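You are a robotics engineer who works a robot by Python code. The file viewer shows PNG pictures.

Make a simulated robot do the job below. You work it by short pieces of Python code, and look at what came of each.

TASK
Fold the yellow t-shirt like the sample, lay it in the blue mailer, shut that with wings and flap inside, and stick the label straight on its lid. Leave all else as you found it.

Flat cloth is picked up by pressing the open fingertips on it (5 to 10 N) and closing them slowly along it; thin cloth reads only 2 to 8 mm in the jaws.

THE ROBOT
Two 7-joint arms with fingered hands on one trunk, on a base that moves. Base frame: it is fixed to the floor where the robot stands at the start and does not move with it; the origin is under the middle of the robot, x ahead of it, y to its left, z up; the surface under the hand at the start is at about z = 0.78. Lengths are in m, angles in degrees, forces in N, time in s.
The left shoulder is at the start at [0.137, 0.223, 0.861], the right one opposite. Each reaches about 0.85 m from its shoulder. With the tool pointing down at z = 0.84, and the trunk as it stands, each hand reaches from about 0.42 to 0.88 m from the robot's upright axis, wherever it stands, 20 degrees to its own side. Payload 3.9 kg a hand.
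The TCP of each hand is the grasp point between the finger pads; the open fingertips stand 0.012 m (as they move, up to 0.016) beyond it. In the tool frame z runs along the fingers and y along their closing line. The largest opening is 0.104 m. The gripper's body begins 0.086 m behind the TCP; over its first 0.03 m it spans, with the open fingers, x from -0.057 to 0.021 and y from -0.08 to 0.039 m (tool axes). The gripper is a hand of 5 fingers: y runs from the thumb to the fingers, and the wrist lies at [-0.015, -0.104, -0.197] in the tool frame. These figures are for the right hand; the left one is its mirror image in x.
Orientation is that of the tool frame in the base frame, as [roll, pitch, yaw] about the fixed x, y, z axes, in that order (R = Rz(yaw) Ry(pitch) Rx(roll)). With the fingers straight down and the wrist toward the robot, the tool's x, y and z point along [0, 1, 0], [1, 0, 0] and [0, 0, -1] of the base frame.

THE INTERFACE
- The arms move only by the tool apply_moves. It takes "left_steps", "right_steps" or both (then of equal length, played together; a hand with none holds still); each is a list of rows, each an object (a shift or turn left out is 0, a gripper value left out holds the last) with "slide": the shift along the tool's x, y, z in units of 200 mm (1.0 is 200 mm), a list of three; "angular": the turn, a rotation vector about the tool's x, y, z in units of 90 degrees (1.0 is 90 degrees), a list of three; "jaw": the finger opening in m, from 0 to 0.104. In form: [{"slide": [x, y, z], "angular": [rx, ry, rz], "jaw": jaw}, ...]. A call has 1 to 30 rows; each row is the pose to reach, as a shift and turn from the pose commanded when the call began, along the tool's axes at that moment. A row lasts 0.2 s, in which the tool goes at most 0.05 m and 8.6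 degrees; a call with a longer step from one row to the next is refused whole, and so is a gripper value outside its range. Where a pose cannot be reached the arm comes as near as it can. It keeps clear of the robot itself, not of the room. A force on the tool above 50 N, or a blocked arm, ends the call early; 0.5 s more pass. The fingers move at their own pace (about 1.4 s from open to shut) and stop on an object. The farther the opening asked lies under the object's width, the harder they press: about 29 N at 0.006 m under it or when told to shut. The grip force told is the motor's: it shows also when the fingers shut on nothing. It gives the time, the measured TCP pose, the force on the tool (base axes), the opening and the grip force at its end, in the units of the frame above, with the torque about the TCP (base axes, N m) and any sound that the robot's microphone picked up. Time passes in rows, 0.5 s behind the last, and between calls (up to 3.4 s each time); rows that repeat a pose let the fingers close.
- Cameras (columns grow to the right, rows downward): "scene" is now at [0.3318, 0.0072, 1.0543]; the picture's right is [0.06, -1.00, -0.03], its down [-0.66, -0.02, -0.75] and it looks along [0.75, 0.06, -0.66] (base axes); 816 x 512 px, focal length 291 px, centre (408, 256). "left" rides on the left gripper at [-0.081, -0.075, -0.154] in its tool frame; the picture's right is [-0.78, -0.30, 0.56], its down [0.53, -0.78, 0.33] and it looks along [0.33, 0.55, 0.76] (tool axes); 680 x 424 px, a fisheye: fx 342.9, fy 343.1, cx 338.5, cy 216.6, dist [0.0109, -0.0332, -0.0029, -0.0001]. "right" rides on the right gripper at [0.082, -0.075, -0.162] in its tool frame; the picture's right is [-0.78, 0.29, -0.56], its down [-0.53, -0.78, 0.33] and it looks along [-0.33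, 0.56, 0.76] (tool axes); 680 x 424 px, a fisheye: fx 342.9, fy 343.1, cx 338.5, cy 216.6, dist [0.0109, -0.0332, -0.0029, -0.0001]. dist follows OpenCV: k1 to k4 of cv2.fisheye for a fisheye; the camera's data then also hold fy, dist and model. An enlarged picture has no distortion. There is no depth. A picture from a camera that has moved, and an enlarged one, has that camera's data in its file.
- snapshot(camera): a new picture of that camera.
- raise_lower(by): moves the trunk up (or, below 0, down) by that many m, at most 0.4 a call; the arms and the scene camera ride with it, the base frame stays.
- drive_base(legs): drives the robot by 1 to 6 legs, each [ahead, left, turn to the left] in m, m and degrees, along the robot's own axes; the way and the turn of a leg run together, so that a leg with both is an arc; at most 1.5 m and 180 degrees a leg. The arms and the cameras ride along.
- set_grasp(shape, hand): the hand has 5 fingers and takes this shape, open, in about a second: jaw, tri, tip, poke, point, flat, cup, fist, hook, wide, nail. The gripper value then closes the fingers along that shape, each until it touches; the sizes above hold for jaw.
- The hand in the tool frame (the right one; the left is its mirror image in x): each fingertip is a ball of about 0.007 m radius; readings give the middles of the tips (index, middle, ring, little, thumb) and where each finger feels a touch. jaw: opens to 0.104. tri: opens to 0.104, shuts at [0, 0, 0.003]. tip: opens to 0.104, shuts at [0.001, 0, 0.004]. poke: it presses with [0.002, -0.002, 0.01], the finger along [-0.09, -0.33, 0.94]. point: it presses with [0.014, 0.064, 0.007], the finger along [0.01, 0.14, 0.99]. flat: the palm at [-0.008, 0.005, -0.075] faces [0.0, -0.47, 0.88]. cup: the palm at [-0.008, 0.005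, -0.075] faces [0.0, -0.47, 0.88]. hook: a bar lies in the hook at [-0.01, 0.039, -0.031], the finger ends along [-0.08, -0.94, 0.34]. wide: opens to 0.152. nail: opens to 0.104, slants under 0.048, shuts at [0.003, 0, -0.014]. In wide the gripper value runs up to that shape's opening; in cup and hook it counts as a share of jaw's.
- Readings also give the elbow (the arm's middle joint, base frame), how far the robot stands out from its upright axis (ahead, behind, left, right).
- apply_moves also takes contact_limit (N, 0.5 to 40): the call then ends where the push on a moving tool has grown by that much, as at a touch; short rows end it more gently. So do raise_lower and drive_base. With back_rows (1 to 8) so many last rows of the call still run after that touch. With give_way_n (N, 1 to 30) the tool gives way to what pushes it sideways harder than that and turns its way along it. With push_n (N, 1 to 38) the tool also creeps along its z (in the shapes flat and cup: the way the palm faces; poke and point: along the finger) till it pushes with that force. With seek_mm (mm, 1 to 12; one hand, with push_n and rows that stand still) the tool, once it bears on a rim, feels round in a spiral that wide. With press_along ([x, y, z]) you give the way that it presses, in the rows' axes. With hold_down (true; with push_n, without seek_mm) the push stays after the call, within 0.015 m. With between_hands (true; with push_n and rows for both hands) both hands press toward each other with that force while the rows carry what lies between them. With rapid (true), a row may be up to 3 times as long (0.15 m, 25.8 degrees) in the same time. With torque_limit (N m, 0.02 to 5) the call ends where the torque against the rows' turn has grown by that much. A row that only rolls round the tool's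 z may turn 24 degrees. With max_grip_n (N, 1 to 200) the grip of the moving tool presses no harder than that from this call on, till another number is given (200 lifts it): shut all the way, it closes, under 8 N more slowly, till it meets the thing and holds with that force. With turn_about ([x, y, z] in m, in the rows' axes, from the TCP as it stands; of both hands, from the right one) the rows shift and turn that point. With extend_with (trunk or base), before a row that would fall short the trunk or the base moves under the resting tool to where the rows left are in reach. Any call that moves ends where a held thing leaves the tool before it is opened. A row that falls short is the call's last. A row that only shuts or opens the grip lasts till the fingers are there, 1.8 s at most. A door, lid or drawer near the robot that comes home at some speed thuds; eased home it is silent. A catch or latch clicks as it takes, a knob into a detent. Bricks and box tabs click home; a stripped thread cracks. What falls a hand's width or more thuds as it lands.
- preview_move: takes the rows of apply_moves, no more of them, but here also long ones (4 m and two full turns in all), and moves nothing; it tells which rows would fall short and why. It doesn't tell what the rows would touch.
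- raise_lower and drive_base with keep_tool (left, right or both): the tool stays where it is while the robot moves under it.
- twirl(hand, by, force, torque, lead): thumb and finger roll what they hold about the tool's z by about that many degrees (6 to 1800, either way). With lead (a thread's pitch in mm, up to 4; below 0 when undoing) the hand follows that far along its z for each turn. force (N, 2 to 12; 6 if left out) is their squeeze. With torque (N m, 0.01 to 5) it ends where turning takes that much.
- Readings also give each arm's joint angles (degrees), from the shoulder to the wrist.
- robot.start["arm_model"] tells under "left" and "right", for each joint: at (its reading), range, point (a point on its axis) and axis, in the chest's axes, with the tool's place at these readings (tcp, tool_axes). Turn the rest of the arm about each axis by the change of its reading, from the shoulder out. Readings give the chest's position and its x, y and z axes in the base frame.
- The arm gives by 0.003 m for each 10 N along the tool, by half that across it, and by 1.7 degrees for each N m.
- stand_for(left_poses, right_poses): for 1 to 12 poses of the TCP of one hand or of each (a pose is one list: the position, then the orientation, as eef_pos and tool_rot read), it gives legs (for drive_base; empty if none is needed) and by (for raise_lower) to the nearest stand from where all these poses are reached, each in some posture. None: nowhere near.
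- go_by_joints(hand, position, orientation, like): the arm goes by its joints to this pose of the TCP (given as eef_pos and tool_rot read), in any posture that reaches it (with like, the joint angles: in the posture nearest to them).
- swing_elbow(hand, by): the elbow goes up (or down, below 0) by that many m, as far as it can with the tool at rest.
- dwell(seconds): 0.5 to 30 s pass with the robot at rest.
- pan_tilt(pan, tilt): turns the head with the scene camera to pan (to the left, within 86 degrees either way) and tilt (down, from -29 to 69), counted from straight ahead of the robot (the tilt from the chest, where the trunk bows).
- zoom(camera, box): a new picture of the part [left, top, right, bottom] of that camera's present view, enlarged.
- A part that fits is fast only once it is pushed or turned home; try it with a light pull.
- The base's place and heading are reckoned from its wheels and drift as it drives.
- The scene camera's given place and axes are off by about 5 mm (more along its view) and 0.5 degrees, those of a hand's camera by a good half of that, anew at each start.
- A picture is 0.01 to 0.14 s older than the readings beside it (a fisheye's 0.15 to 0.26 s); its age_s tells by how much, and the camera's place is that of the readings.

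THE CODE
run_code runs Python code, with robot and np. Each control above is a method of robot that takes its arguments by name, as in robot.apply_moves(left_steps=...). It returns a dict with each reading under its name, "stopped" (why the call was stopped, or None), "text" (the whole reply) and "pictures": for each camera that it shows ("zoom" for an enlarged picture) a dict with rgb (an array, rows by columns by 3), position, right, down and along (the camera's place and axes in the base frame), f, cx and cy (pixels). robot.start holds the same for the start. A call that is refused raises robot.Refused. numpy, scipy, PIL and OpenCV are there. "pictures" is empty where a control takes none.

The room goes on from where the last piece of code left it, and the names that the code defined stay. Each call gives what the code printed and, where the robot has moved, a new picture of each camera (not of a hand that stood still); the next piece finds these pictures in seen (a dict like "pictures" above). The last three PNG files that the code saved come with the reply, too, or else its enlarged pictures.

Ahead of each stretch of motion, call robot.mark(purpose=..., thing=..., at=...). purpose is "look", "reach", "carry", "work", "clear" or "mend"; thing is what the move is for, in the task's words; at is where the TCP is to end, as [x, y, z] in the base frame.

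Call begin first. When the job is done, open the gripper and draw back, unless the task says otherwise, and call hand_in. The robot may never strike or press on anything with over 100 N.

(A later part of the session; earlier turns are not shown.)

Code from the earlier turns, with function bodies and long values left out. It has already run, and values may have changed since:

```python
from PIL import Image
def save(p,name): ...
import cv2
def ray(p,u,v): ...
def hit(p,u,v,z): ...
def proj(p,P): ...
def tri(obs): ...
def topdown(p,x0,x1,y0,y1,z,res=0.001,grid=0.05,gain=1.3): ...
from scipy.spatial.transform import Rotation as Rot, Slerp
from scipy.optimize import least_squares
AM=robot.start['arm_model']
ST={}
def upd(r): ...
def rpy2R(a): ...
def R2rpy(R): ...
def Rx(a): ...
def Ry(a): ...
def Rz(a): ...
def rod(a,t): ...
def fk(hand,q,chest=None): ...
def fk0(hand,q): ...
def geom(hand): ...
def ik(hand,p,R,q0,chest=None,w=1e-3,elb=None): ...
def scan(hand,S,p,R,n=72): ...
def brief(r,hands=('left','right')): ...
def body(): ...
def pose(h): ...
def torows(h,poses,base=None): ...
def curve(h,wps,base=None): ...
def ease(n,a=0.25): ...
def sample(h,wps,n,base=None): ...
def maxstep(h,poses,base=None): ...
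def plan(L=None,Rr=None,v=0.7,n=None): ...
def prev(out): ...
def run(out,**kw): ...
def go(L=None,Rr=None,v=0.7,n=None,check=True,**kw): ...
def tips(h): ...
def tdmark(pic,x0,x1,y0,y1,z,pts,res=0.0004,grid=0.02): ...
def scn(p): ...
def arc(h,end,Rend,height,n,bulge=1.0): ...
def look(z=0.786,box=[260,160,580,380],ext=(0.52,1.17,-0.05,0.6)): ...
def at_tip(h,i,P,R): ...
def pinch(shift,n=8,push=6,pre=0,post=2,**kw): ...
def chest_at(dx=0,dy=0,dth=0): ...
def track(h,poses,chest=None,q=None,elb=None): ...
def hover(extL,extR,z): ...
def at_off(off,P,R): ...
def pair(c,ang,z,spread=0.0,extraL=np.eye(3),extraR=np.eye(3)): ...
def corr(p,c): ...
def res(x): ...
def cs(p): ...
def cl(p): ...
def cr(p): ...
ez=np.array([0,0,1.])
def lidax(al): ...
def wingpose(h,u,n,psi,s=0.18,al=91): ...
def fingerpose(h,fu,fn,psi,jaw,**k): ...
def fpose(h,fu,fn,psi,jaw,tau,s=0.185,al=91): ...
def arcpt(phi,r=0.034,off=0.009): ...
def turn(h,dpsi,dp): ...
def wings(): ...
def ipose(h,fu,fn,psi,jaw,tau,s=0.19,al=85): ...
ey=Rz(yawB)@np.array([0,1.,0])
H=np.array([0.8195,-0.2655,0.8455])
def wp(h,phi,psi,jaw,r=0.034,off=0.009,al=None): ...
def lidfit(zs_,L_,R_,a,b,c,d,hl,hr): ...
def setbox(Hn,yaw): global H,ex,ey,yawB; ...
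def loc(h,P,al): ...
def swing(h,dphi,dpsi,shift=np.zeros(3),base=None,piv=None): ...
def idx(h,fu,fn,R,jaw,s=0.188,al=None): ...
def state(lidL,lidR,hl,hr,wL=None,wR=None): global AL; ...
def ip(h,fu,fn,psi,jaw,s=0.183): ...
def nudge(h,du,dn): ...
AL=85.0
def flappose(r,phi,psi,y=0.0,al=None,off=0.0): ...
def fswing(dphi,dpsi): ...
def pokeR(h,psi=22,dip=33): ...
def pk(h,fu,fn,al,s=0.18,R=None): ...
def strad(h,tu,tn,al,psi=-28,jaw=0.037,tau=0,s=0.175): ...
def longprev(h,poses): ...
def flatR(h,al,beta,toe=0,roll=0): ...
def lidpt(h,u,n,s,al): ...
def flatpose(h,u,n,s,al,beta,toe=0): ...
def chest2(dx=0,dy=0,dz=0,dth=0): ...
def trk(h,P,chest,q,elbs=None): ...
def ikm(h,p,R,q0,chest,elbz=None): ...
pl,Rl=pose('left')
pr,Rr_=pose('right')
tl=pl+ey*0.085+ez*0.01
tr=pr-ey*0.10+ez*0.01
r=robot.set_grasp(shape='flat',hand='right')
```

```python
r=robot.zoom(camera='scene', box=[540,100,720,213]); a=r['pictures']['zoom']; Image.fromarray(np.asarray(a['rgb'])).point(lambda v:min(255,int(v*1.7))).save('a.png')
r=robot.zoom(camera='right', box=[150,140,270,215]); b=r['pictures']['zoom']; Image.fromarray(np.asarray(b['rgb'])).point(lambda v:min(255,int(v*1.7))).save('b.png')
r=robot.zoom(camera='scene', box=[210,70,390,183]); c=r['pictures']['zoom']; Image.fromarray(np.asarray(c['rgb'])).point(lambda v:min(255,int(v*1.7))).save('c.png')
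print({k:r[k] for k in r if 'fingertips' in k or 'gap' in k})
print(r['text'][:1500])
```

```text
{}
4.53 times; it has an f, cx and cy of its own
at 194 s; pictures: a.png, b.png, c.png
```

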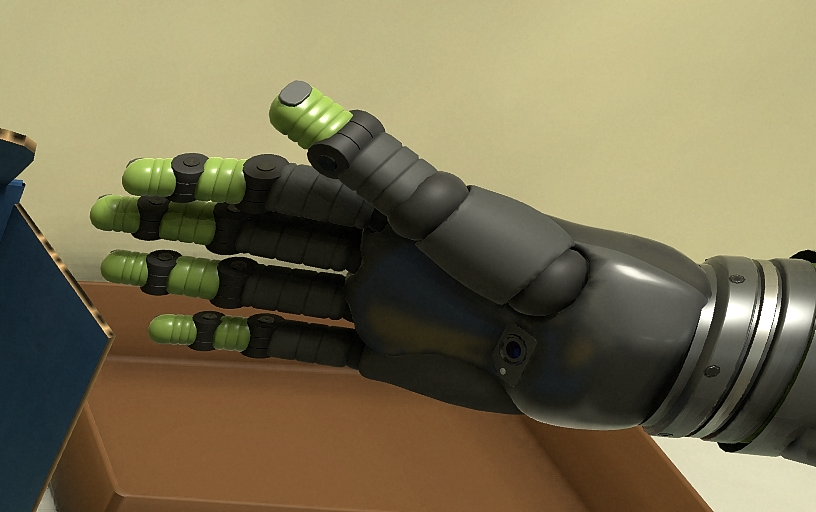

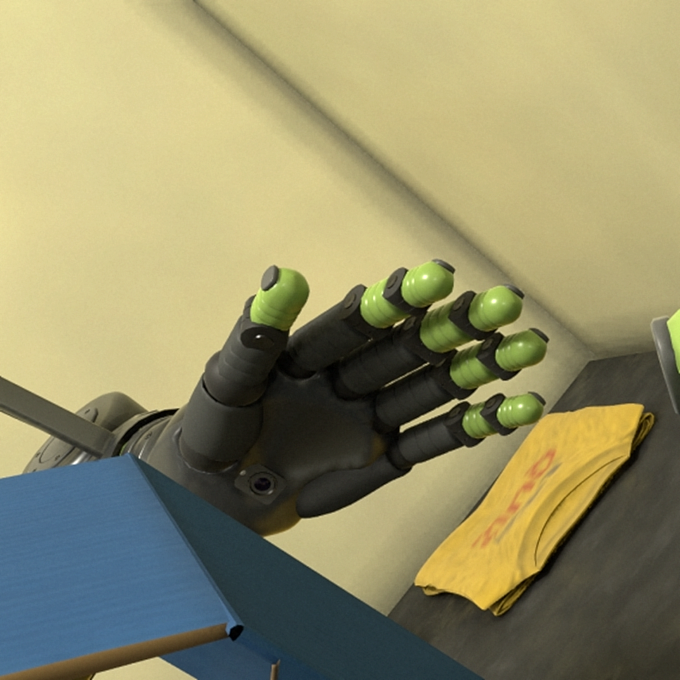

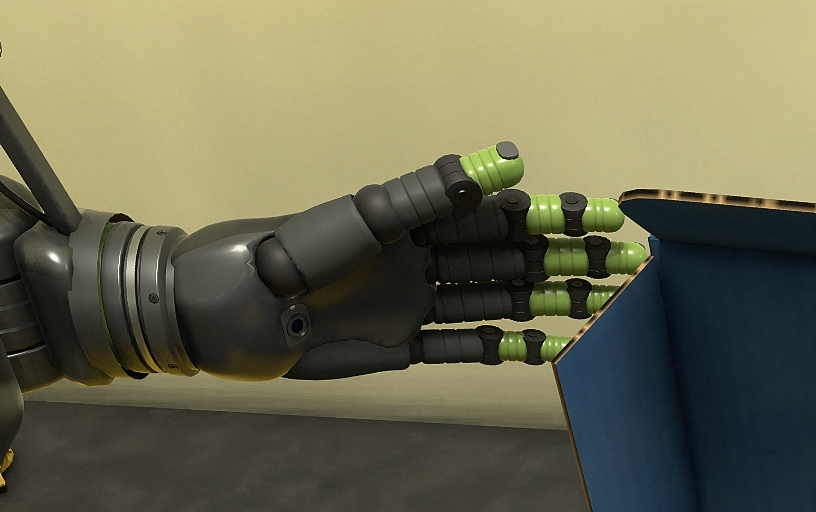

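```python
pl,Rl=pose('left'); Cc=cs(c); Bb=cr(b)
def DN(P):
    t=Rl.T@(P-pl); return np.round([-t[0],0.882*t[1]+0.471*t[2],-0.471*t[1]+0.882*t[2]],4)
for name,(uc,vc),(ub,vb) in (('little MCP',(413,347),(398,448)),('little PIP',(491,345),(457,425)),('little DIP',(534,346),(493,414)),('ring MCP',(432,303),(378,412)),('ring PIP',(521,300),(445,378)),('mid PIP',(535,257),(418,333)),('index PIP',(518,213),(358,310)),('index tip',(610,215),(432,283)),('thumb tip',(508,167),(287,290)),('thumb IP',(455,180),(258,335)),('thumb MCP',(375,215),(235,378)),('thumb base',(282,265),(205,455)),('palm cam',(297,325),(262,484))):
    P,e=tri([(Cc,uc,vc),(Bb,ub,vb)]); print(name,DN(P),np.round(e[0],4))
print([DN(P) for P in tips('left')])
```

```text
little MCP [-0.0421 -0.0219 -0.0745] 0.0003
little PIP [-0.0444  0.0131 -0.069 ] 0.0001
little DIP [-0.0465  0.0327 -0.0653] 0.0
ring MCP [-0.0222 -0.0103 -0.0743] 0.0006
ring PIP [-0.024   0.0297 -0.0697] 0.0
mid PIP [-0.0037  0.0385 -0.0715] 0.0008
index PIP [ 0.0189  0.0319 -0.07  ] 0.0003
index tip [ 0.016   0.0716 -0.0616] 0.0007
thumb tip [ 0.0444  0.0269 -0.0621] 0.0001
thumb IP [ 0.0405  0.0034 -0.0598] 0.0021
thumb MCP [ 0.0277 -0.03   -0.0663] 0.0006
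thumb base [ 0.0123 -0.0713 -0.0622] 0.0022
palm cam [-0.0147 -0.071  -0.0633] 0.0005
[array([ 0.0123,  0.0732, -0.0677]), array([-0.0112,  0.0846, -0.067 ]), array([-0.0326,  0.075 , -0.0677]), array([-0.0559,  0.0495, -0.0663]), array([ 0.0407,  0.0272, -0.0677])]
at 194 s; pictures: none, as the robot has not moved
```

```python
MT={'left':np.array([0.0112,0.1062,-0.0192]),'right':np.array([-0.0112,0.1062,-0.0192])}
BETA=42; SM=0.112
for dx,dy,dz,dth in((-0.12,0.18,0.0,-12),(-0.12,0.14,0.06,-12),(-0.10,0.16,0.06,-7)):
    for h,q in(('right',[86,35,-64,82,-111,46,-67]),('left',[62,51,-38,118,60,-61,124])):
        ch=chest2(dx,dy,dz,dth); print(dx,dy,dz,dth,h)
        for u,al in((0.075,86),(0.006,86),(0.006,74),(0.006,62),(0.006,50),(0.006,38)):
            p,R=flatpose(h,u,-0.012,SM,al,BETA); q,ep,er,pts=ikm(h,p,R,q,ch)
            print('   %.3f %.1f'%(ep,er),np.round(q),np.round(pts[3],2),np.round(pts[5],2))
for h in('left','right'): print(h,np.round(loc(h,tips(h),AL),3))
```

```text
-0.12 0.18 0.0 -12 right
   0.000 0.0 [ 89.  43. -68.  75. -94.  48. -80.] [ 0.25 -0.54  1.05] [ 0.54 -0.47  1.12]
   0.000 0.0 [  93.   38.  -76.   79. -100.   45.  -66.] [ 0.27 -0.52  1.07] [ 0.55 -0.41  1.12]
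   0.000 0.0 [  83.   46.  -71.   95. -122.   35.  -54.] [ 0.23 -0.55  1.03] [ 0.49 -0.4   1.07]
   0.000 0.0 [  48.   35.  -33.  103. -138.   40.  -73.] [ 0.2  -0.5   0.89] [ 0.45 -0.39  1.01]
   0.000 0.0 [  29.   20.  -13.  106. -135.   35. -105.] [ 0.16 -0.42  0.8 ] [ 0.42 -0.39  0.94]
   0.000 0.0 [  25.   29.  -25.  101. -119.    6. -120.] [ 0.12 -0.46  0.81] [ 0.41 -0.39  0.87]
-0.12 0.18 0.0 -12 left
   0.000 0.0 [ 67.  35. -35.  92.  52. -69. 118.] [0.43 0.27 0.96] [0.61 0.09 1.12]
   0.000 0.0 [ 66.  22. -32.  91.  40. -74. 120.] [0.44 0.2  0.94] [0.6  0.02 1.12]
   0.000 0.0 [ 51.  18. -23. 105.  26. -70. 114.] [0.39 0.19 0.87] [0.55 0.03 1.07]
   0.000 0.0 [ 37.  15. -19. 113.  16. -57. 107.] [0.34 0.19 0.82] [0.51 0.03 1.01]
   0.000 0.0 [ 25.  13. -18. 114.   9. -38. 101.] [0.28 0.2  0.78] [0.48 0.04 0.94]
   0.000 0.0 [ 16.  12. -17. 110.   6. -15.  94.] [0.23 0.2  0.77] [0.47 0.04 0.87]
-0.12 0.14 0.06 -12 right
   0.000 0.0 [  84.   42.  -73.   80. -101.   40.  -71.] [ 0.25 -0.58  1.09] [ 0.54 -0.47  1.12]
   0.000 0.0 [  89.   36.  -81.   82. -110.   39.  -56.] [ 0.28 -0.55  1.11] [ 0.55 -0.41  1.12]
   0.000 0.0 [  67.   38.  -60.   95. -136.   38.  -53.] [ 0.24 -0.56  1.02] [ 0.49 -0.4   1.07]
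   0.000 0.0 [  35.   20.  -23.  102. -145.   42.  -87.] [ 0.19 -0.46  0.88] [ 0.45 -0.39  1.01]
   0.000 0.0 [  23.   12.  -14.  102. -136.   29. -114.] [ 0.14 -0.41  0.84] [ 0.42 -0.39  0.94]
   0.000 0.0 [  25.   28.  -35.   95. -118.   -5. -124.] [ 0.12 -0.49  0.87] [ 0.41 -0.39  0.87]
-0.12 0.14 0.06 -12 left
   0.000 0.0 [ 56.  39. -30.  94.  53. -63. 113.] [0.4  0.26 0.99] [0.61 0.09 1.12]
   0.000 0.0 [ 55.  25. -27.  94.  40. -70. 114.] [0.41 0.19 0.96] [0.6  0.02 1.12]
   0.000 0.0 [ 40.  20. -17. 106.  28. -63. 107.] [0.35 0.18 0.89] [0.55 0.03 1.07]
   0.000 0.0 [ 27.  17. -14. 111.  22. -47.  99.] [0.29 0.18 0.85] [0.51 0.03 1.01]
   0.000 0.0 [ 16.  16. -14. 111.  19. -26.  92.] [0.24 0.18 0.84] [0.48 0.04 0.94]
   0.000 0.0 [ 11.  17. -16. 103.  20.  -3.  83.] [0.21 0.19 0.83] [0.47 0.04 0.87]
-0.1 0.16 0.06 -7 right
   0.000 0.0 [  81.   54.  -70.   89. -101.   40.  -70.] [ 0.26 -0.58  1.09] [ 0.54 -0.47  1.12]
   0.000 0.0 [  85.   48.  -76.   92. -113.   40.  -54.] [ 0.29 -0.56  1.1 ] [ 0.55 -0.41  1.12]
   0.000 0.0 [  57.   48.  -49.  104. -136.   41.  -54.] [ 0.24 -0.56  1.01] [ 0.49 -0.4   1.07]
   0.000 0.0 [  27.   25.  -12.  110. -142.   45.  -89.] [ 0.19 -0.45  0.87] [ 0.45 -0.39  1.01]
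   0.000 0.0 [  15.   17.   -6.  109. -132.   30. -115.] [ 0.14 -0.4   0.83] [ 0.42 -0.39  0.94]
   0.000 0.0 [  16.   35.  -27.  102. -117.   -7. -123.] [ 0.13 -0.49  0.87] [ 0.41 -0.39  0.87]
-0.1 0.16 0.06 -7 left
   0.000 0.0 [ 59.  30. -34.  94.  48. -65. 114.] [0.41 0.26 0.98] [0.61 0.09 1.12]
   0.000 0.0 [ 58.  18. -32.  93.  37. -70. 116.] [0.42 0.2  0.96] [0.6  0.02 1.12]
   0.000 0.0 [ 43.  15. -25. 104.  25. -62. 110.] [0.36 0.19 0.9 ] [0.55 0.03 1.07]
   0.000 0.0 [ 30.  14. -23. 110.  16. -47. 104.] [0.3  0.19 0.86] [0.51 0.03 1.01]
   0.000 0.0 [ 19.  13. -22. 109.  11. -27.  97.] [0.25 0.19 0.83] [0.48 0.04 0.94]
   0.000 0.0 [ 13.  12. -22. 102.  12.  -4.  87.] [0.21 0.19 0.83] [0.47 0.04 0.87]
left [[ 0.071 -0.117  0.197]
 [ 0.067 -0.125  0.172]
 [ 0.079 -0.119  0.152]
 [ 0.101 -0.101  0.133]
 [ 0.099 -0.086  0.231]]
right [[ 0.07  -0.122  0.193]
 [ 0.066 -0.135  0.17 ]
 [ 0.078 -0.128  0.15 ]
 [ 0.101 -0.114  0.132]
 [ 0.105 -0.1    0.235]]
at 194 s; pictures: none, as the robot has not moved
```

```python
pR,RR=flatpose('right',0.085,-0.02,SM+0.01,86,BETA); pL,RL=flatpose('left',0.085,-0.02,SM+0.01,86,BETA)
q0=np.array(ST['right_joint angles'])
for seed in([114,47,-90,103,-100,62,-30],[130,47,-120,110,-110,40,-10]):
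    q1,ep,er,pts=ik('right',pR,RR,seed); print(np.round(q1),ep,er,np.round(pts[3],2))
    T=np.array(ST['right_fingertips'])
    for t in np.linspace(0,1,7):
        p,R,pts=fk('right',q0+(q1-q0)*t); l=loc('right',T@R.T+p,AL); print('  ',np.round(p,3),'mid',np.round(l[1],3),'thumb',np.round(l[4],3),'minu %.3f'%l[:,0].min())
out=plan(L=[(pL,RL,None)],v=0.8); prev(out)
T=np.array(ST['left_fingertips'])
for p,R,_ in out['left']: l=loc('left',T@R.T+p,AL); print(np.round(l[1],3),np.round(l[4],3))
```

```text
[ 106.   62.  -91.  125. -123.   52.  -20.] 3.366879512621377e-06 0.0020609532947352192 [ 0.38 -0.74  1.11]
   [ 0.767 -0.465  1.032] mid [ 0.068 -0.132  0.173] thumb [ 0.106 -0.097  0.237] minu 0.068
   [ 0.797 -0.432  1.048] mid [ 0.052 -0.161  0.182] thumb [ 0.088 -0.122  0.245] minu 0.052
   [ 0.813 -0.409  1.061] mid [ 0.045 -0.172  0.182] thumb [ 0.078 -0.134  0.248] minu 0.045
   [ 0.814 -0.393  1.065] mid [ 0.044 -0.163  0.173] thumb [ 0.072 -0.129  0.243] minu 0.044
   [ 0.797 -0.382  1.061] mid [ 0.048 -0.133  0.157] thumb [ 0.07  -0.107  0.232] minu 0.048
   [ 0.762 -0.377  1.048] mid [ 0.059 -0.084  0.139] thumb [ 0.073 -0.067  0.218] minu 0.057
   [ 0.712 -0.381  1.03 ] mid [ 0.082 -0.02   0.123] thumb [ 0.085 -0.015  0.205] minu 0.077
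[ 131.   59. -120.  125. -124.   41.   -9.] 2.105011820179309e-06 0.0011982937542139162 [ 0.37 -0.73  1.18]
   [ 0.767 -0.465  1.032] mid [ 0.068 -0.132  0.173] thumb [ 0.106 -0.097  0.237] minu 0.068
   [ 0.791 -0.437  1.053] mid [ 0.055 -0.156  0.186] thumb [ 0.09  -0.118  0.251] minu 0.055
   [ 0.803 -0.415  1.068] mid [ 0.049 -0.164  0.189] thumb [ 0.08  -0.127  0.256] minu 0.049
   [ 0.803 -0.398  1.073] mid [ 0.047 -0.154  0.181] thumb [ 0.074 -0.122  0.253] minu 0.047
   [ 0.787 -0.385  1.067] mid [ 0.051 -0.126  0.164] thumb [ 0.071 -0.101  0.241] minu 0.050
   [ 0.757 -0.379  1.051] mid [ 0.061 -0.08   0.143] thumb [ 0.074 -0.065  0.223] minu 0.059
   [ 0.712 -0.381  1.03 ] mid [ 0.082 -0.02   0.123] thumb [ 0.085 -0.015  0.205] minu 0.077
preview: every row is in reach
left fingertips at the last pose, as now bent (base frame): [[0.827, 0.013, 0.995], [0.822, 0.013, 0.969], [0.802, 0.016, 0.958], [0.767, 0.021, 0.956], [0.808, 0.016, 1.045]]
[ 0.068 -0.123  0.17 ] [ 0.098 -0.084  0.229]
[ 0.071 -0.119  0.165] [ 0.098 -0.081  0.226]
[ 0.074 -0.111  0.158] [ 0.097 -0.075  0.222]
[ 0.077 -0.102  0.151] [ 0.096 -0.069  0.218]
[ 0.08  -0.091  0.145] [ 0.095 -0.061  0.214]
[ 0.082 -0.08   0.139] [ 0.093 -0.053  0.211]
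[ 0.084 -0.067  0.134] [ 0.092 -0.044  0.207]
[ 0.085 -0.052  0.129] [ 0.09  -0.034  0.204]
[ 0.086 -0.037  0.125] [ 0.088 -0.024  0.201]
[ 0.085 -0.026  0.123] [ 0.087 -0.016  0.2  ]
[ 0.085 -0.02   0.122] [ 0.086 -0.013  0.199]
at 194 s; pictures: scene
```

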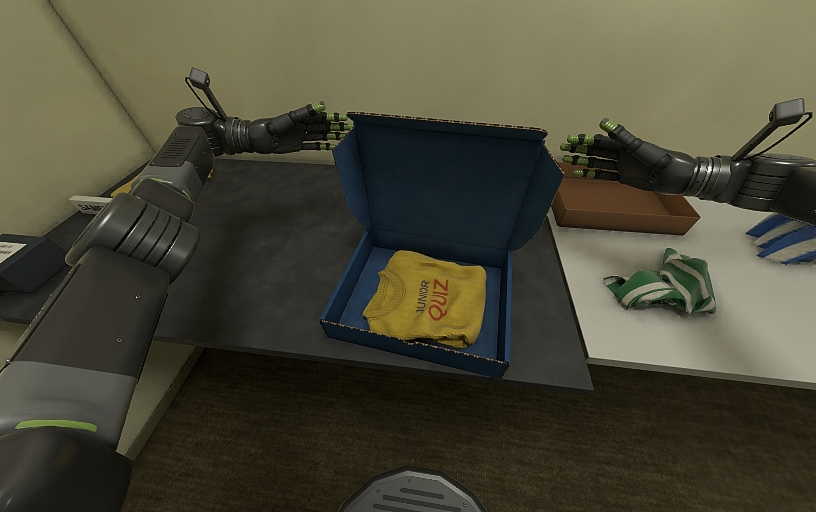

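```python
robot.mark(purpose='reach',thing='wings of the blue mailer',at=[float(x) for x in pR])
r=run(out)
r=robot.go_by_joints(hand='right',position=[float(x) for x in pR],orientation=[float(x) for x in R2rpy(RR)],like=[106,62,-91,125,-123,52,-20]); brief(r,('right',))
r=robot.drive_base(legs=[[-0.135,0.155,-11]],keep_tool='both'); brief(r); body()
```

```text
t 196.8 stopped: None
  left [0.7546, -0.0451, 1.0299] [-118.1, 52.5, 172.9] F [3.1, -0.4, 2.8] gap 0.0 grip 0.0 elb [0.376, 0.28, 1.08] q [93.6, 66.7, -76.8, 107.4, 86.8, -43.5, 113.5]
  * left joints allow a turn about the tool's z of: [40.0, -120.0]
t 200.1 stopped: None
  right [0.7128, -0.3808, 1.0294] [-118.4, -51.9, -7.0] F [-0.3, 0.1, 0.0] gap 0.0 grip 0.1 elb [0.384, -0.742, 1.102] q [103.7, 62.6, -87.0, 125.0, -122.6, 53.8, -21.3]
t 204.9 stopped: None
  left [0.7532, -0.0468, 1.0295] [-118.1, 52.3, 172.2] F [2.6, -1.7, 2.7] gap 0.0 grip 0.1 elb [0.423, 0.329, 1.082] q [95.8, 49.4, -79.2, 91.7, 70.6, -45.9, 130.2]
  right [0.7092, -0.3819, 1.0288] [-117.9, -51.7, -7.6] F [-0.5, 0.1, 0.1] gap 0.0 grip 0.0 elb [0.246, -0.558, 1.094] q [99.1, 46.1, -83.8, 76.1, -84.0, 42.0, -79.5]
{'robot x, y, heading': [0.0582, -0.0653, -12.1], 'chest position': [0.0673, -0.0641, 1.0879], 'chest axes': [[0.9696, -0.2084, -0.1281], [0.2101, 0.9777, 0.0003], [0.1252, -0.0272, 0.9918]], 'trunk travel left (down, up)': [-0.204, 0.187], 'stands out': [0.79, 0.41, 0.53, 0.51], 'head pan, tilt': [7.9, 39.9]}
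at 205 s; pictures: scene, right, left
```

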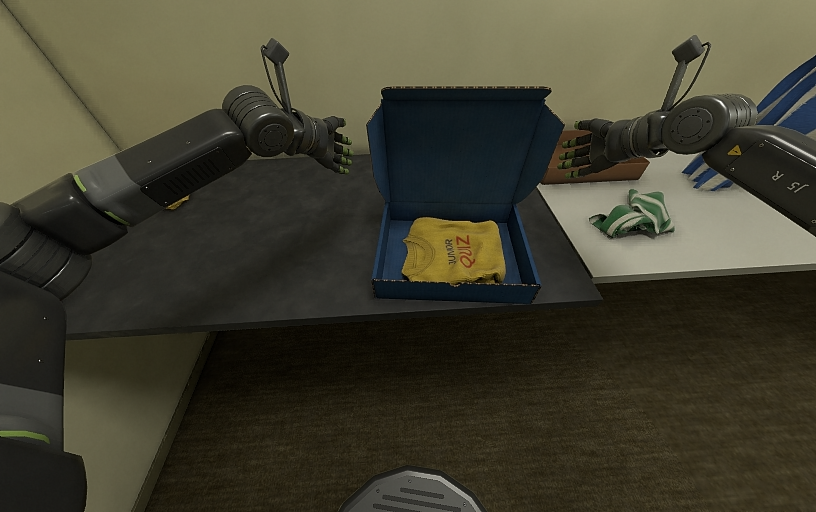

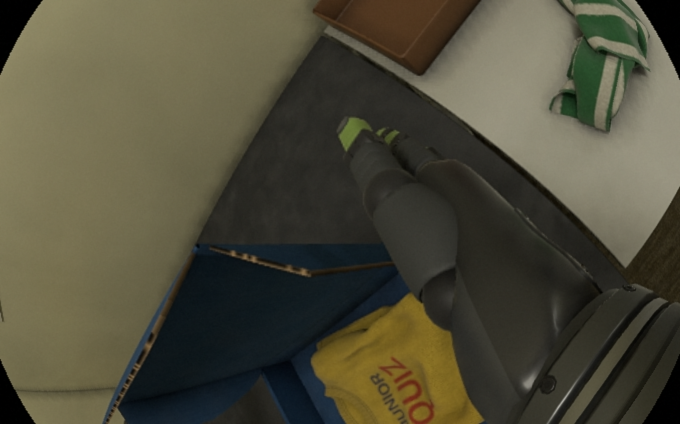

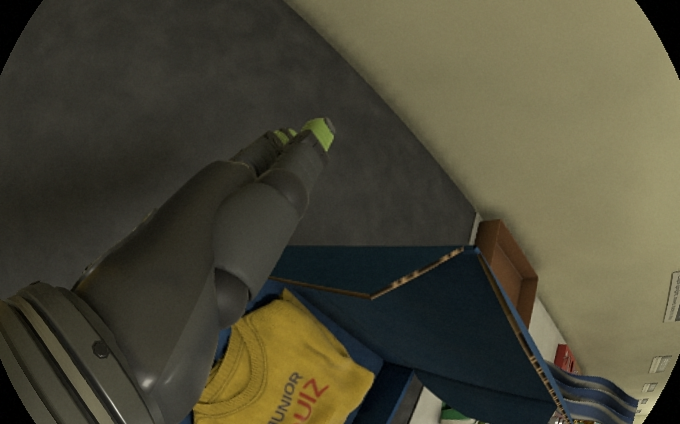

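```python
Lc=seen['left']; Rc=seen['right']
zs=robot.zoom(camera='scene', box=[350,75,590,315])['pictures']['zoom']
Image.fromarray(np.asarray(zs['rgb'])).point(lambda v:min(255,int(v*1.6))).save('a.png'); print(np.asarray(zs['rgb']).shape)
zl=robot.zoom(camera='left', box=[330,200,530,325])['pictures']['zoom']; Image.fromarray(np.asarray(zl['rgb'])).point(lambda v:min(255,int(v*1.6))).save('b.png')
zr=robot.zoom(camera='right', box=[150,200,350,325])['pictures']['zoom']; Image.fromarray(np.asarray(zr['rgb'])).point(lambda v:min(255,int(v*1.6))).save('c.png')
```

```text
(512, 816, 3)
at 205 s; pictures: a.png, b.png, c.png
```

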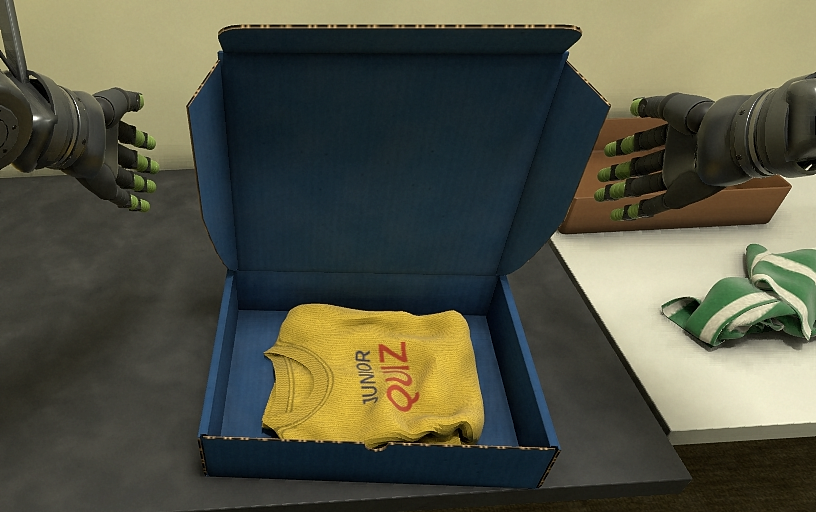

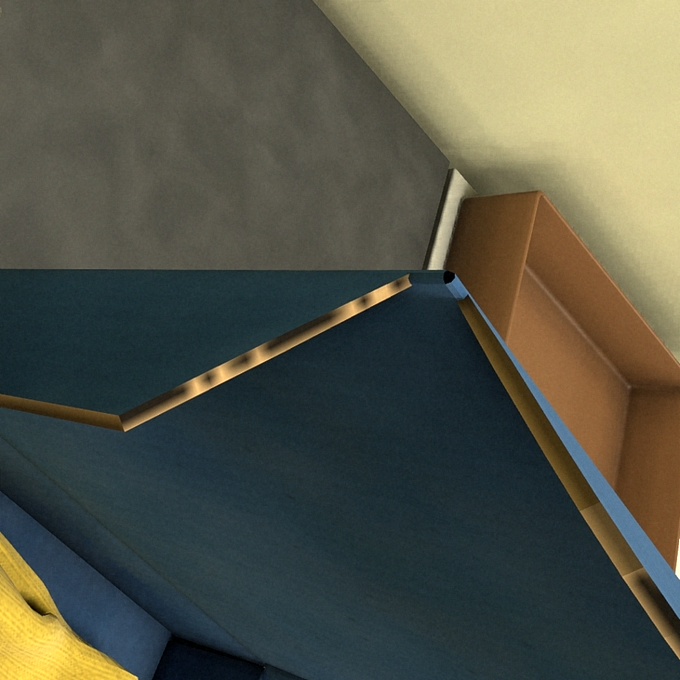

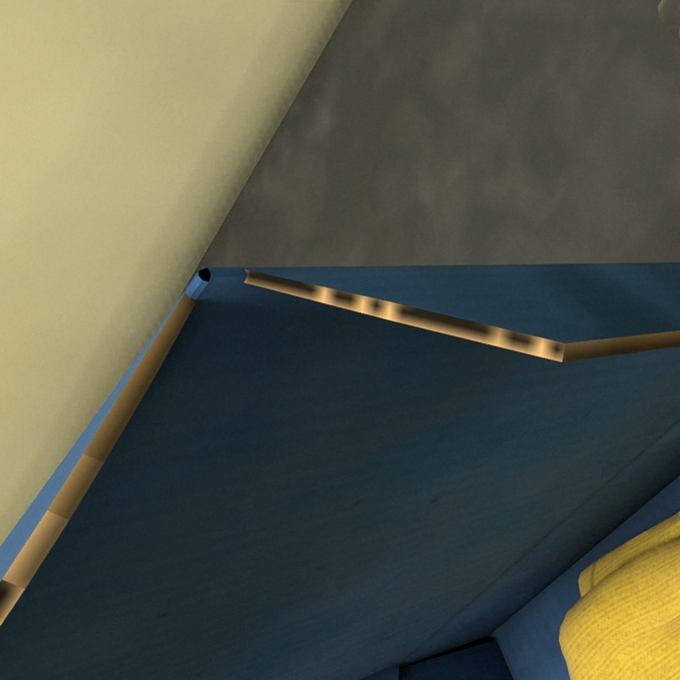

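```python
Z=cs(zs)
fl=hit(Z,199,436,0.8455); fr_=hit(Z,560,449,0.8455); hl=hit(Z,236,271,0.8455); hr=hit(Z,499,275,0.8455)
print('front',fl,fr_,np.linalg.norm(fl-fr_),'hinge',hl,hr,np.linalg.norm(hl-hr))
lidL,e1=tri([(Z,220,54),(cl(zl),449,276)]); lidR,e2=tri([(Z,568,54),(cr(zr),205,274)])
wL,e3=tri([(Z,188,107),(cl(zl),122,423)]); wR,e4=tri([(Z,610,105),(cr(zr),564,352)])
print(lidL,e1,lidR,e2,wL,e3,wR,e4)
state(lidL,lidR,hl,hr,wL,wR)
print('front mid',(fl+fr_)/2-H, 'yaw',np.degrees(np.arctan2(-(fl-fr_)[0],(fl-fr_)[1])))
for h in('left','right'): print(h,np.round(loc(h,tips(h),AL),4), loc(h,lidL if h=='left' else lidR,AL))
# calibration check: project finger tips
im=np.clip(np.asarray(zs['rgb']).astype(float)*1.6,0,255).astype(np.uint8).copy()
for h in('left','right'):
    for P in tips(h):
        u,v=proj(Z,P); cv2.circle(im,(int(round(u)),int(round(v))),2,(255,0,0),-1)
Image.fromarray(im).resize((1632,1024),Image.LANCZOS).save('a.png')
```

```text
front [ 0.5515 -0.026   0.8455] [ 0.5067 -0.3495  0.8455] 0.3265379624303597 hinge [ 0.7981 -0.0685  0.8455] [ 0.7585 -0.3756  0.8455] 0.30961674425333263
[ 0.7897 -0.0711  1.0928] [0.00184699550777627, 0.0018469955077761698] [ 0.7469 -0.371   1.0925] [0.0006813643388081863, 0.0006813643388079103] [ 0.7462 -0.0402  1.0652] [0.0013952813198075183, 0.001395281319807694] [ 0.7024 -0.3992  1.0649] [0.0005323269288416215, 0.0005323269288417647]
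H [ 0.7783 -0.2221  0.8455] yaw -8.123007717959261 -7.341832206670856 AL 87.68326228597428 lat -0.0003594015025153401 len 0.2473220142733247 0.3029390843065662
left wing [0.0249 0.0473 0.2218] 62.234912618357775
right wing [0.0347 0.0424 0.2213] 50.72363315335095
front mid [-0.2492  0.0343  0.    ] yaw -7.878055115073572
left [[ 0.0869 -0.0231  0.1481]
 [ 0.0862 -0.0167  0.1228]
 [ 0.087   0.0044  0.1126]
 [ 0.0856  0.0389  0.1112]
 [ 0.0869 -0.0061  0.1995]] [ 0.0001 -0.001   0.2474]
right [[ 0.082  -0.0239  0.1459]
 [ 0.0834 -0.0174  0.1216]
 [ 0.0779  0.0041  0.1128]
 [ 0.0858  0.0375  0.1103]
 [ 0.084  -0.0069  0.1978]] [0.0008 0.001  0.2472]
at 205 s; pictures: a.png
```

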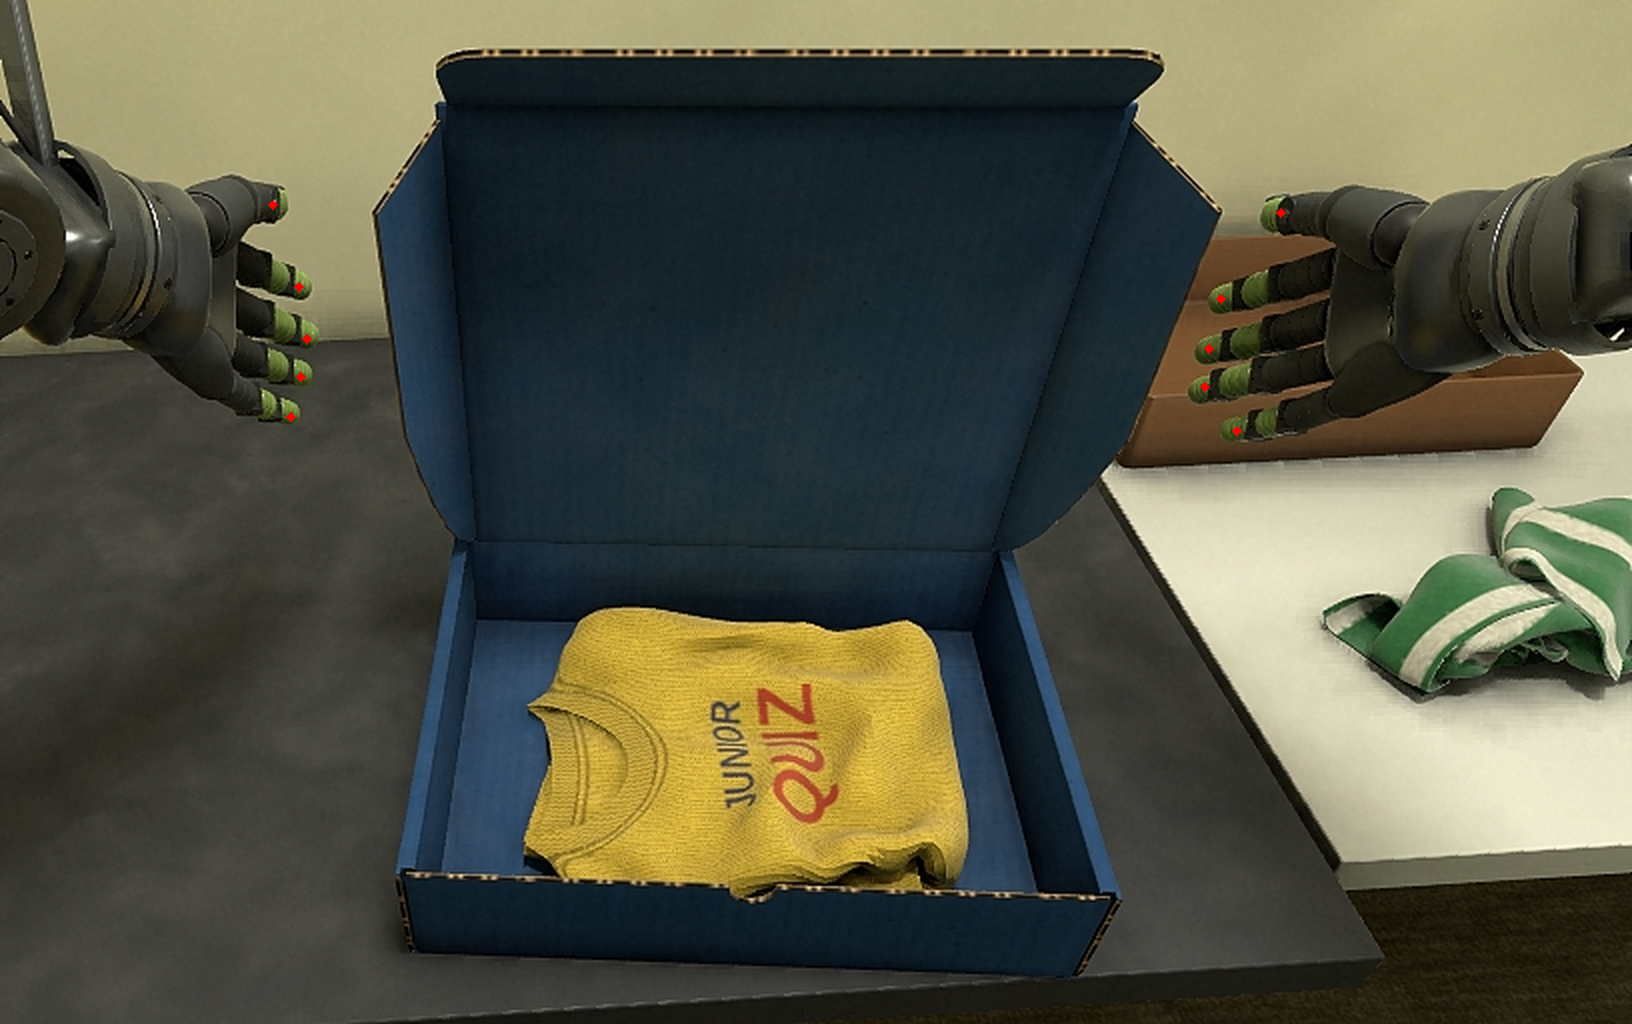

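```python
setbox(H,-7.85)
def fp(h,u,n,al=None,s=None,toe=0):
    p,R=flatpose(h,u,n,SM if s is None else s,AL if al is None else al,BETA,toe); return (p,R,None)
W={h:[fp(h,0.045,-0.020),fp(h,0.026,-0.013),fp(h,0.006,-0.010)] for h in('left','right')}
out=plan(W['left'],W['right'],n=12); r=prev(out)
arcw={h:[fp(h,0.006,-0.010,al=a) for a in (AL,75,62,50,38)] for h in('left','right')}
for h in arcw: print(h,longprev(h,arcw[h]))
if 'every row is in reach' in r['text']:
    robot.mark(purpose='work',thing='wings of the blue mailer',at=[float(x) for x in W['right'][-1][0]])
    r=run(out,contact_limit=16)
    for h in('left','right'): print(h,np.round(loc(h,tips(h),AL),4))
```

```text
preview: every row is in reach
left fingertips at the last pose, as now bent (base frame): [[0.811, -0.067, 0.984], [0.805, -0.067, 0.959], [0.785, -0.064, 0.948], [0.75, -0.059, 0.947], [0.793, -0.064, 1.034]]
right fingertips at the last pose, as now bent (base frame): [[0.768, -0.378, 0.983], [0.762, -0.378, 0.959], [0.741, -0.37, 0.949], [0.707, -0.372, 0.947], [0.75, -0.377, 1.034]]
left every row is in reach
right every row is in reach
t 209.0 stopped: None
  left [0.739, -0.1231, 1.0208] [-118.1, 50.7, 172.5] F [1.6, 4.6, 0.5] gap 0.0 grip 0.0 elb [0.45, 0.28, 1.082] q [96.3, 39.5, -80.6, 91.1, 62.4, -49.8, 142.3]
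  right [0.7138, -0.3053, 1.0201] [-118.3, -50.1, -8.0] F [-0.7, -3.7, -0.7] gap 0.0 grip 0.1 elb [0.271, -0.537, 1.102] q [101.0, 40.4, -87.6, 81.8, -95.9, 41.2, -61.0]
  * left_touch: [-, -, [0.0314, 0.0957, -0.0192], -, [-0.0253, 0.0272, -0.062]]
  * right_touch: [-, -, [-0.0322, 0.0939, -0.0171], -, [0.0253, 0.0031, -0.0663]]
  * left joints allow a turn about the tool's z of: [180.0, -110.0]
  * right joints allow a turn about the tool's z of: [70.0, -140.0]
left [[ 0.0098 -0.0172  0.1378]
 [ 0.009  -0.0101  0.1127]
 [ 0.0106  0.012   0.1021]
 [ 0.008   0.0458  0.1026]
 [ 0.0116 -0.002   0.1891]]
right [[ 0.0064 -0.0162  0.136 ]
 [ 0.0078 -0.009   0.1119]
 [ 0.005   0.0124  0.1032]
 [ 0.0098  0.0462  0.1021]
 [ 0.008  -0.0004  0.1865]]
at 209 s; pictures: scene, right, left
```

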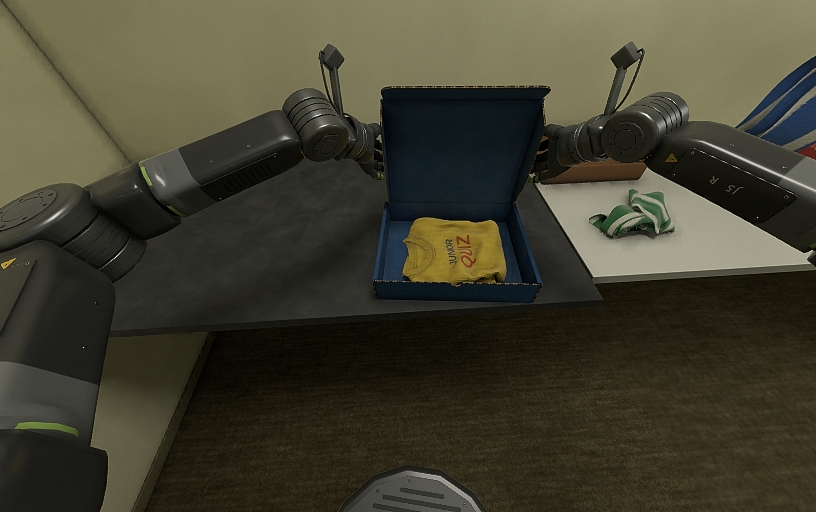

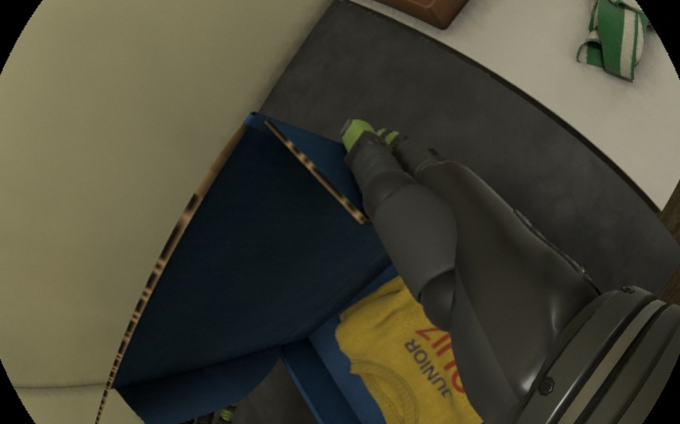

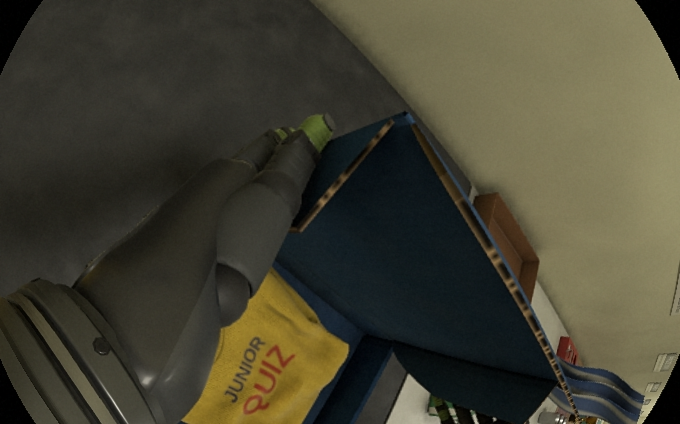

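```python
Lc=seen['left']; Rc=seen['right']
def boxzoom(g=1.6):
    zs=robot.zoom(camera='scene', box=[350,75,590,315])['pictures']['zoom']
    Image.fromarray(np.asarray(zs['rgb'])).point(lambda v:min(255,int(v*g))).resize((1632,1024),Image.LANCZOS).save('a.png'); return zs
zs=boxzoom()
for h,c_,px,px2 in(('left',cl(Lc),(297,230),(408,114)),('right',cr(Rc),(364,222),(253,114))):
    for (u,v),s in((px,0.2218),(px2,0.2473)):
        o,d=ray(c_,u,v); sv,nv=lidax(AL); t=(s-(o-H)@sv)/(d@sv); l=loc(h,o+t*d,AL); print(h,l,np.degrees(np.arctan2(l[1],l[0])))
```

```text
left [-0.0009  0.0548  0.2218] 90.9337151461447
left [ 0.0017 -0.0017  0.2473] -44.508108211905174
right [-0.0021  0.051   0.2218] 92.36677338766451
right [-0.0018 -0.0041  0.2473] -113.60941173575846
at 209 s; pictures: a.png
```

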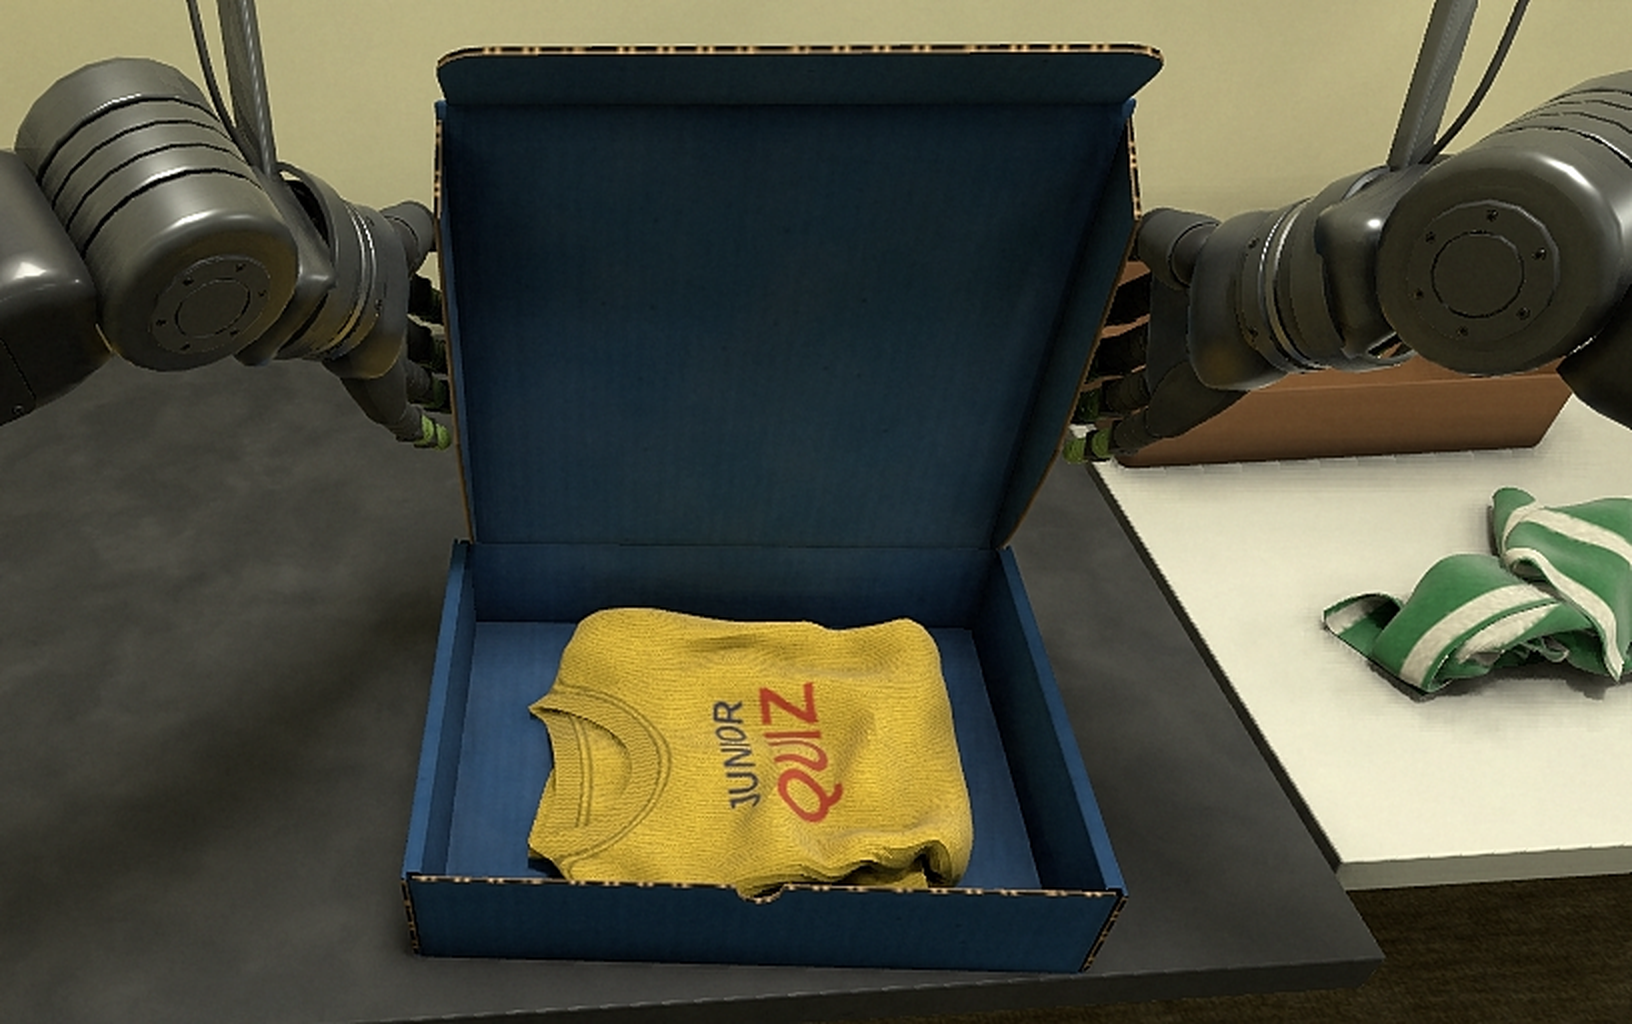

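```python
A0=88.3
def arcrows(a0,a1,n,u=0.002,nn=-0.010,s=SM-0.002,pre=0):
    o={}
    for h in('left','right'):
        o[h]=[fp(h,0.006+(u-0.006)*(i+1)/pre,nn,a0,SM+(s-SM)*(i+1)/pre) for i in range(pre)]+[fp(h,u,nn,a0+(a1-a0)*t,s) for t in ease(n)]
    return o
out=arcrows(A0,58,10,pre=3); print([maxstep(h,out[h]) for h in out])
r=prev(out)
if 'every row is in reach' in r['text']:
    robot.mark(purpose='work',thing='lid of the blue mailer',at=[float(x) for x in out['right'][-1][0]])
    r=run(out)
    for h in('left','right'): print(h,np.round(loc(h,tips(h),58),4))
    zs=boxzoom()
```

```text
[np.float64(0.4296653402065494), np.float64(0.4296653402065493)]
preview: every row is in reach
left fingertips at the last pose, as now bent (base frame): [[0.742, -0.064, 0.969], [0.749, -0.066, 0.944], [0.736, -0.064, 0.924], [0.707, -0.06, 0.907], [0.703, -0.058, 1.003]]
right fingertips at the last pose, as now bent (base frame): [[0.701, -0.363, 0.969], [0.708, -0.365, 0.945], [0.695, -0.364, 0.925], [0.667, -0.361, 0.907], [0.661, -0.36, 1.003]]
t 212.5 stopped: None
  left [0.6602, -0.1162, 0.9714] [-118.1, 79.9, 172.6] F [1.8, 8.4, 1.7] gap 0.0 grip 0.1 elb [0.398, 0.318, 0.952] q [63.0, 45.1, -65.6, 115.1, -0.3, -46.0, 162.9]
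  right [0.6362, -0.2945, 0.972] [-116.9, -80.3, -9.7] F [-2.0, -10.1, 2.8] gap 0.0 grip 0.0 elb [0.187, -0.562, 0.953] q [59.4, 49.6, -58.2, 108.4, -164.4, 27.3, -33.4]
  * left_touch: [-, -, [0.0321, 0.0957, -0.0198], -, [-0.0412, 0.0523, -0.043]]
  * right_touch: [-, -, [-0.0321, 0.0953, -0.018], -, [0.0397, 0.0539, -0.0415]]
  * left joints allow a turn about the tool's z of: [50.0, -150.0]
  * right joints allow a turn about the tool's z of: [360.0, -160.0]
left [[ 0.006  -0.0174  0.1367]
 [ 0.0053 -0.0101  0.1116]
 [ 0.0071  0.0121  0.103 ]
 [ 0.0044  0.046   0.102 ]
 [ 0.0052 -0.0025  0.1888]]
right [[ 0.0068 -0.0176  0.1367]
 [ 0.0075 -0.011   0.1123]
 [ 0.0076  0.0096  0.1036]
 [ 0.0097  0.0446  0.1022]
 [ 0.0082 -0.0014  0.1871]]
at 213 s; pictures: scene, right, left, a.png
```

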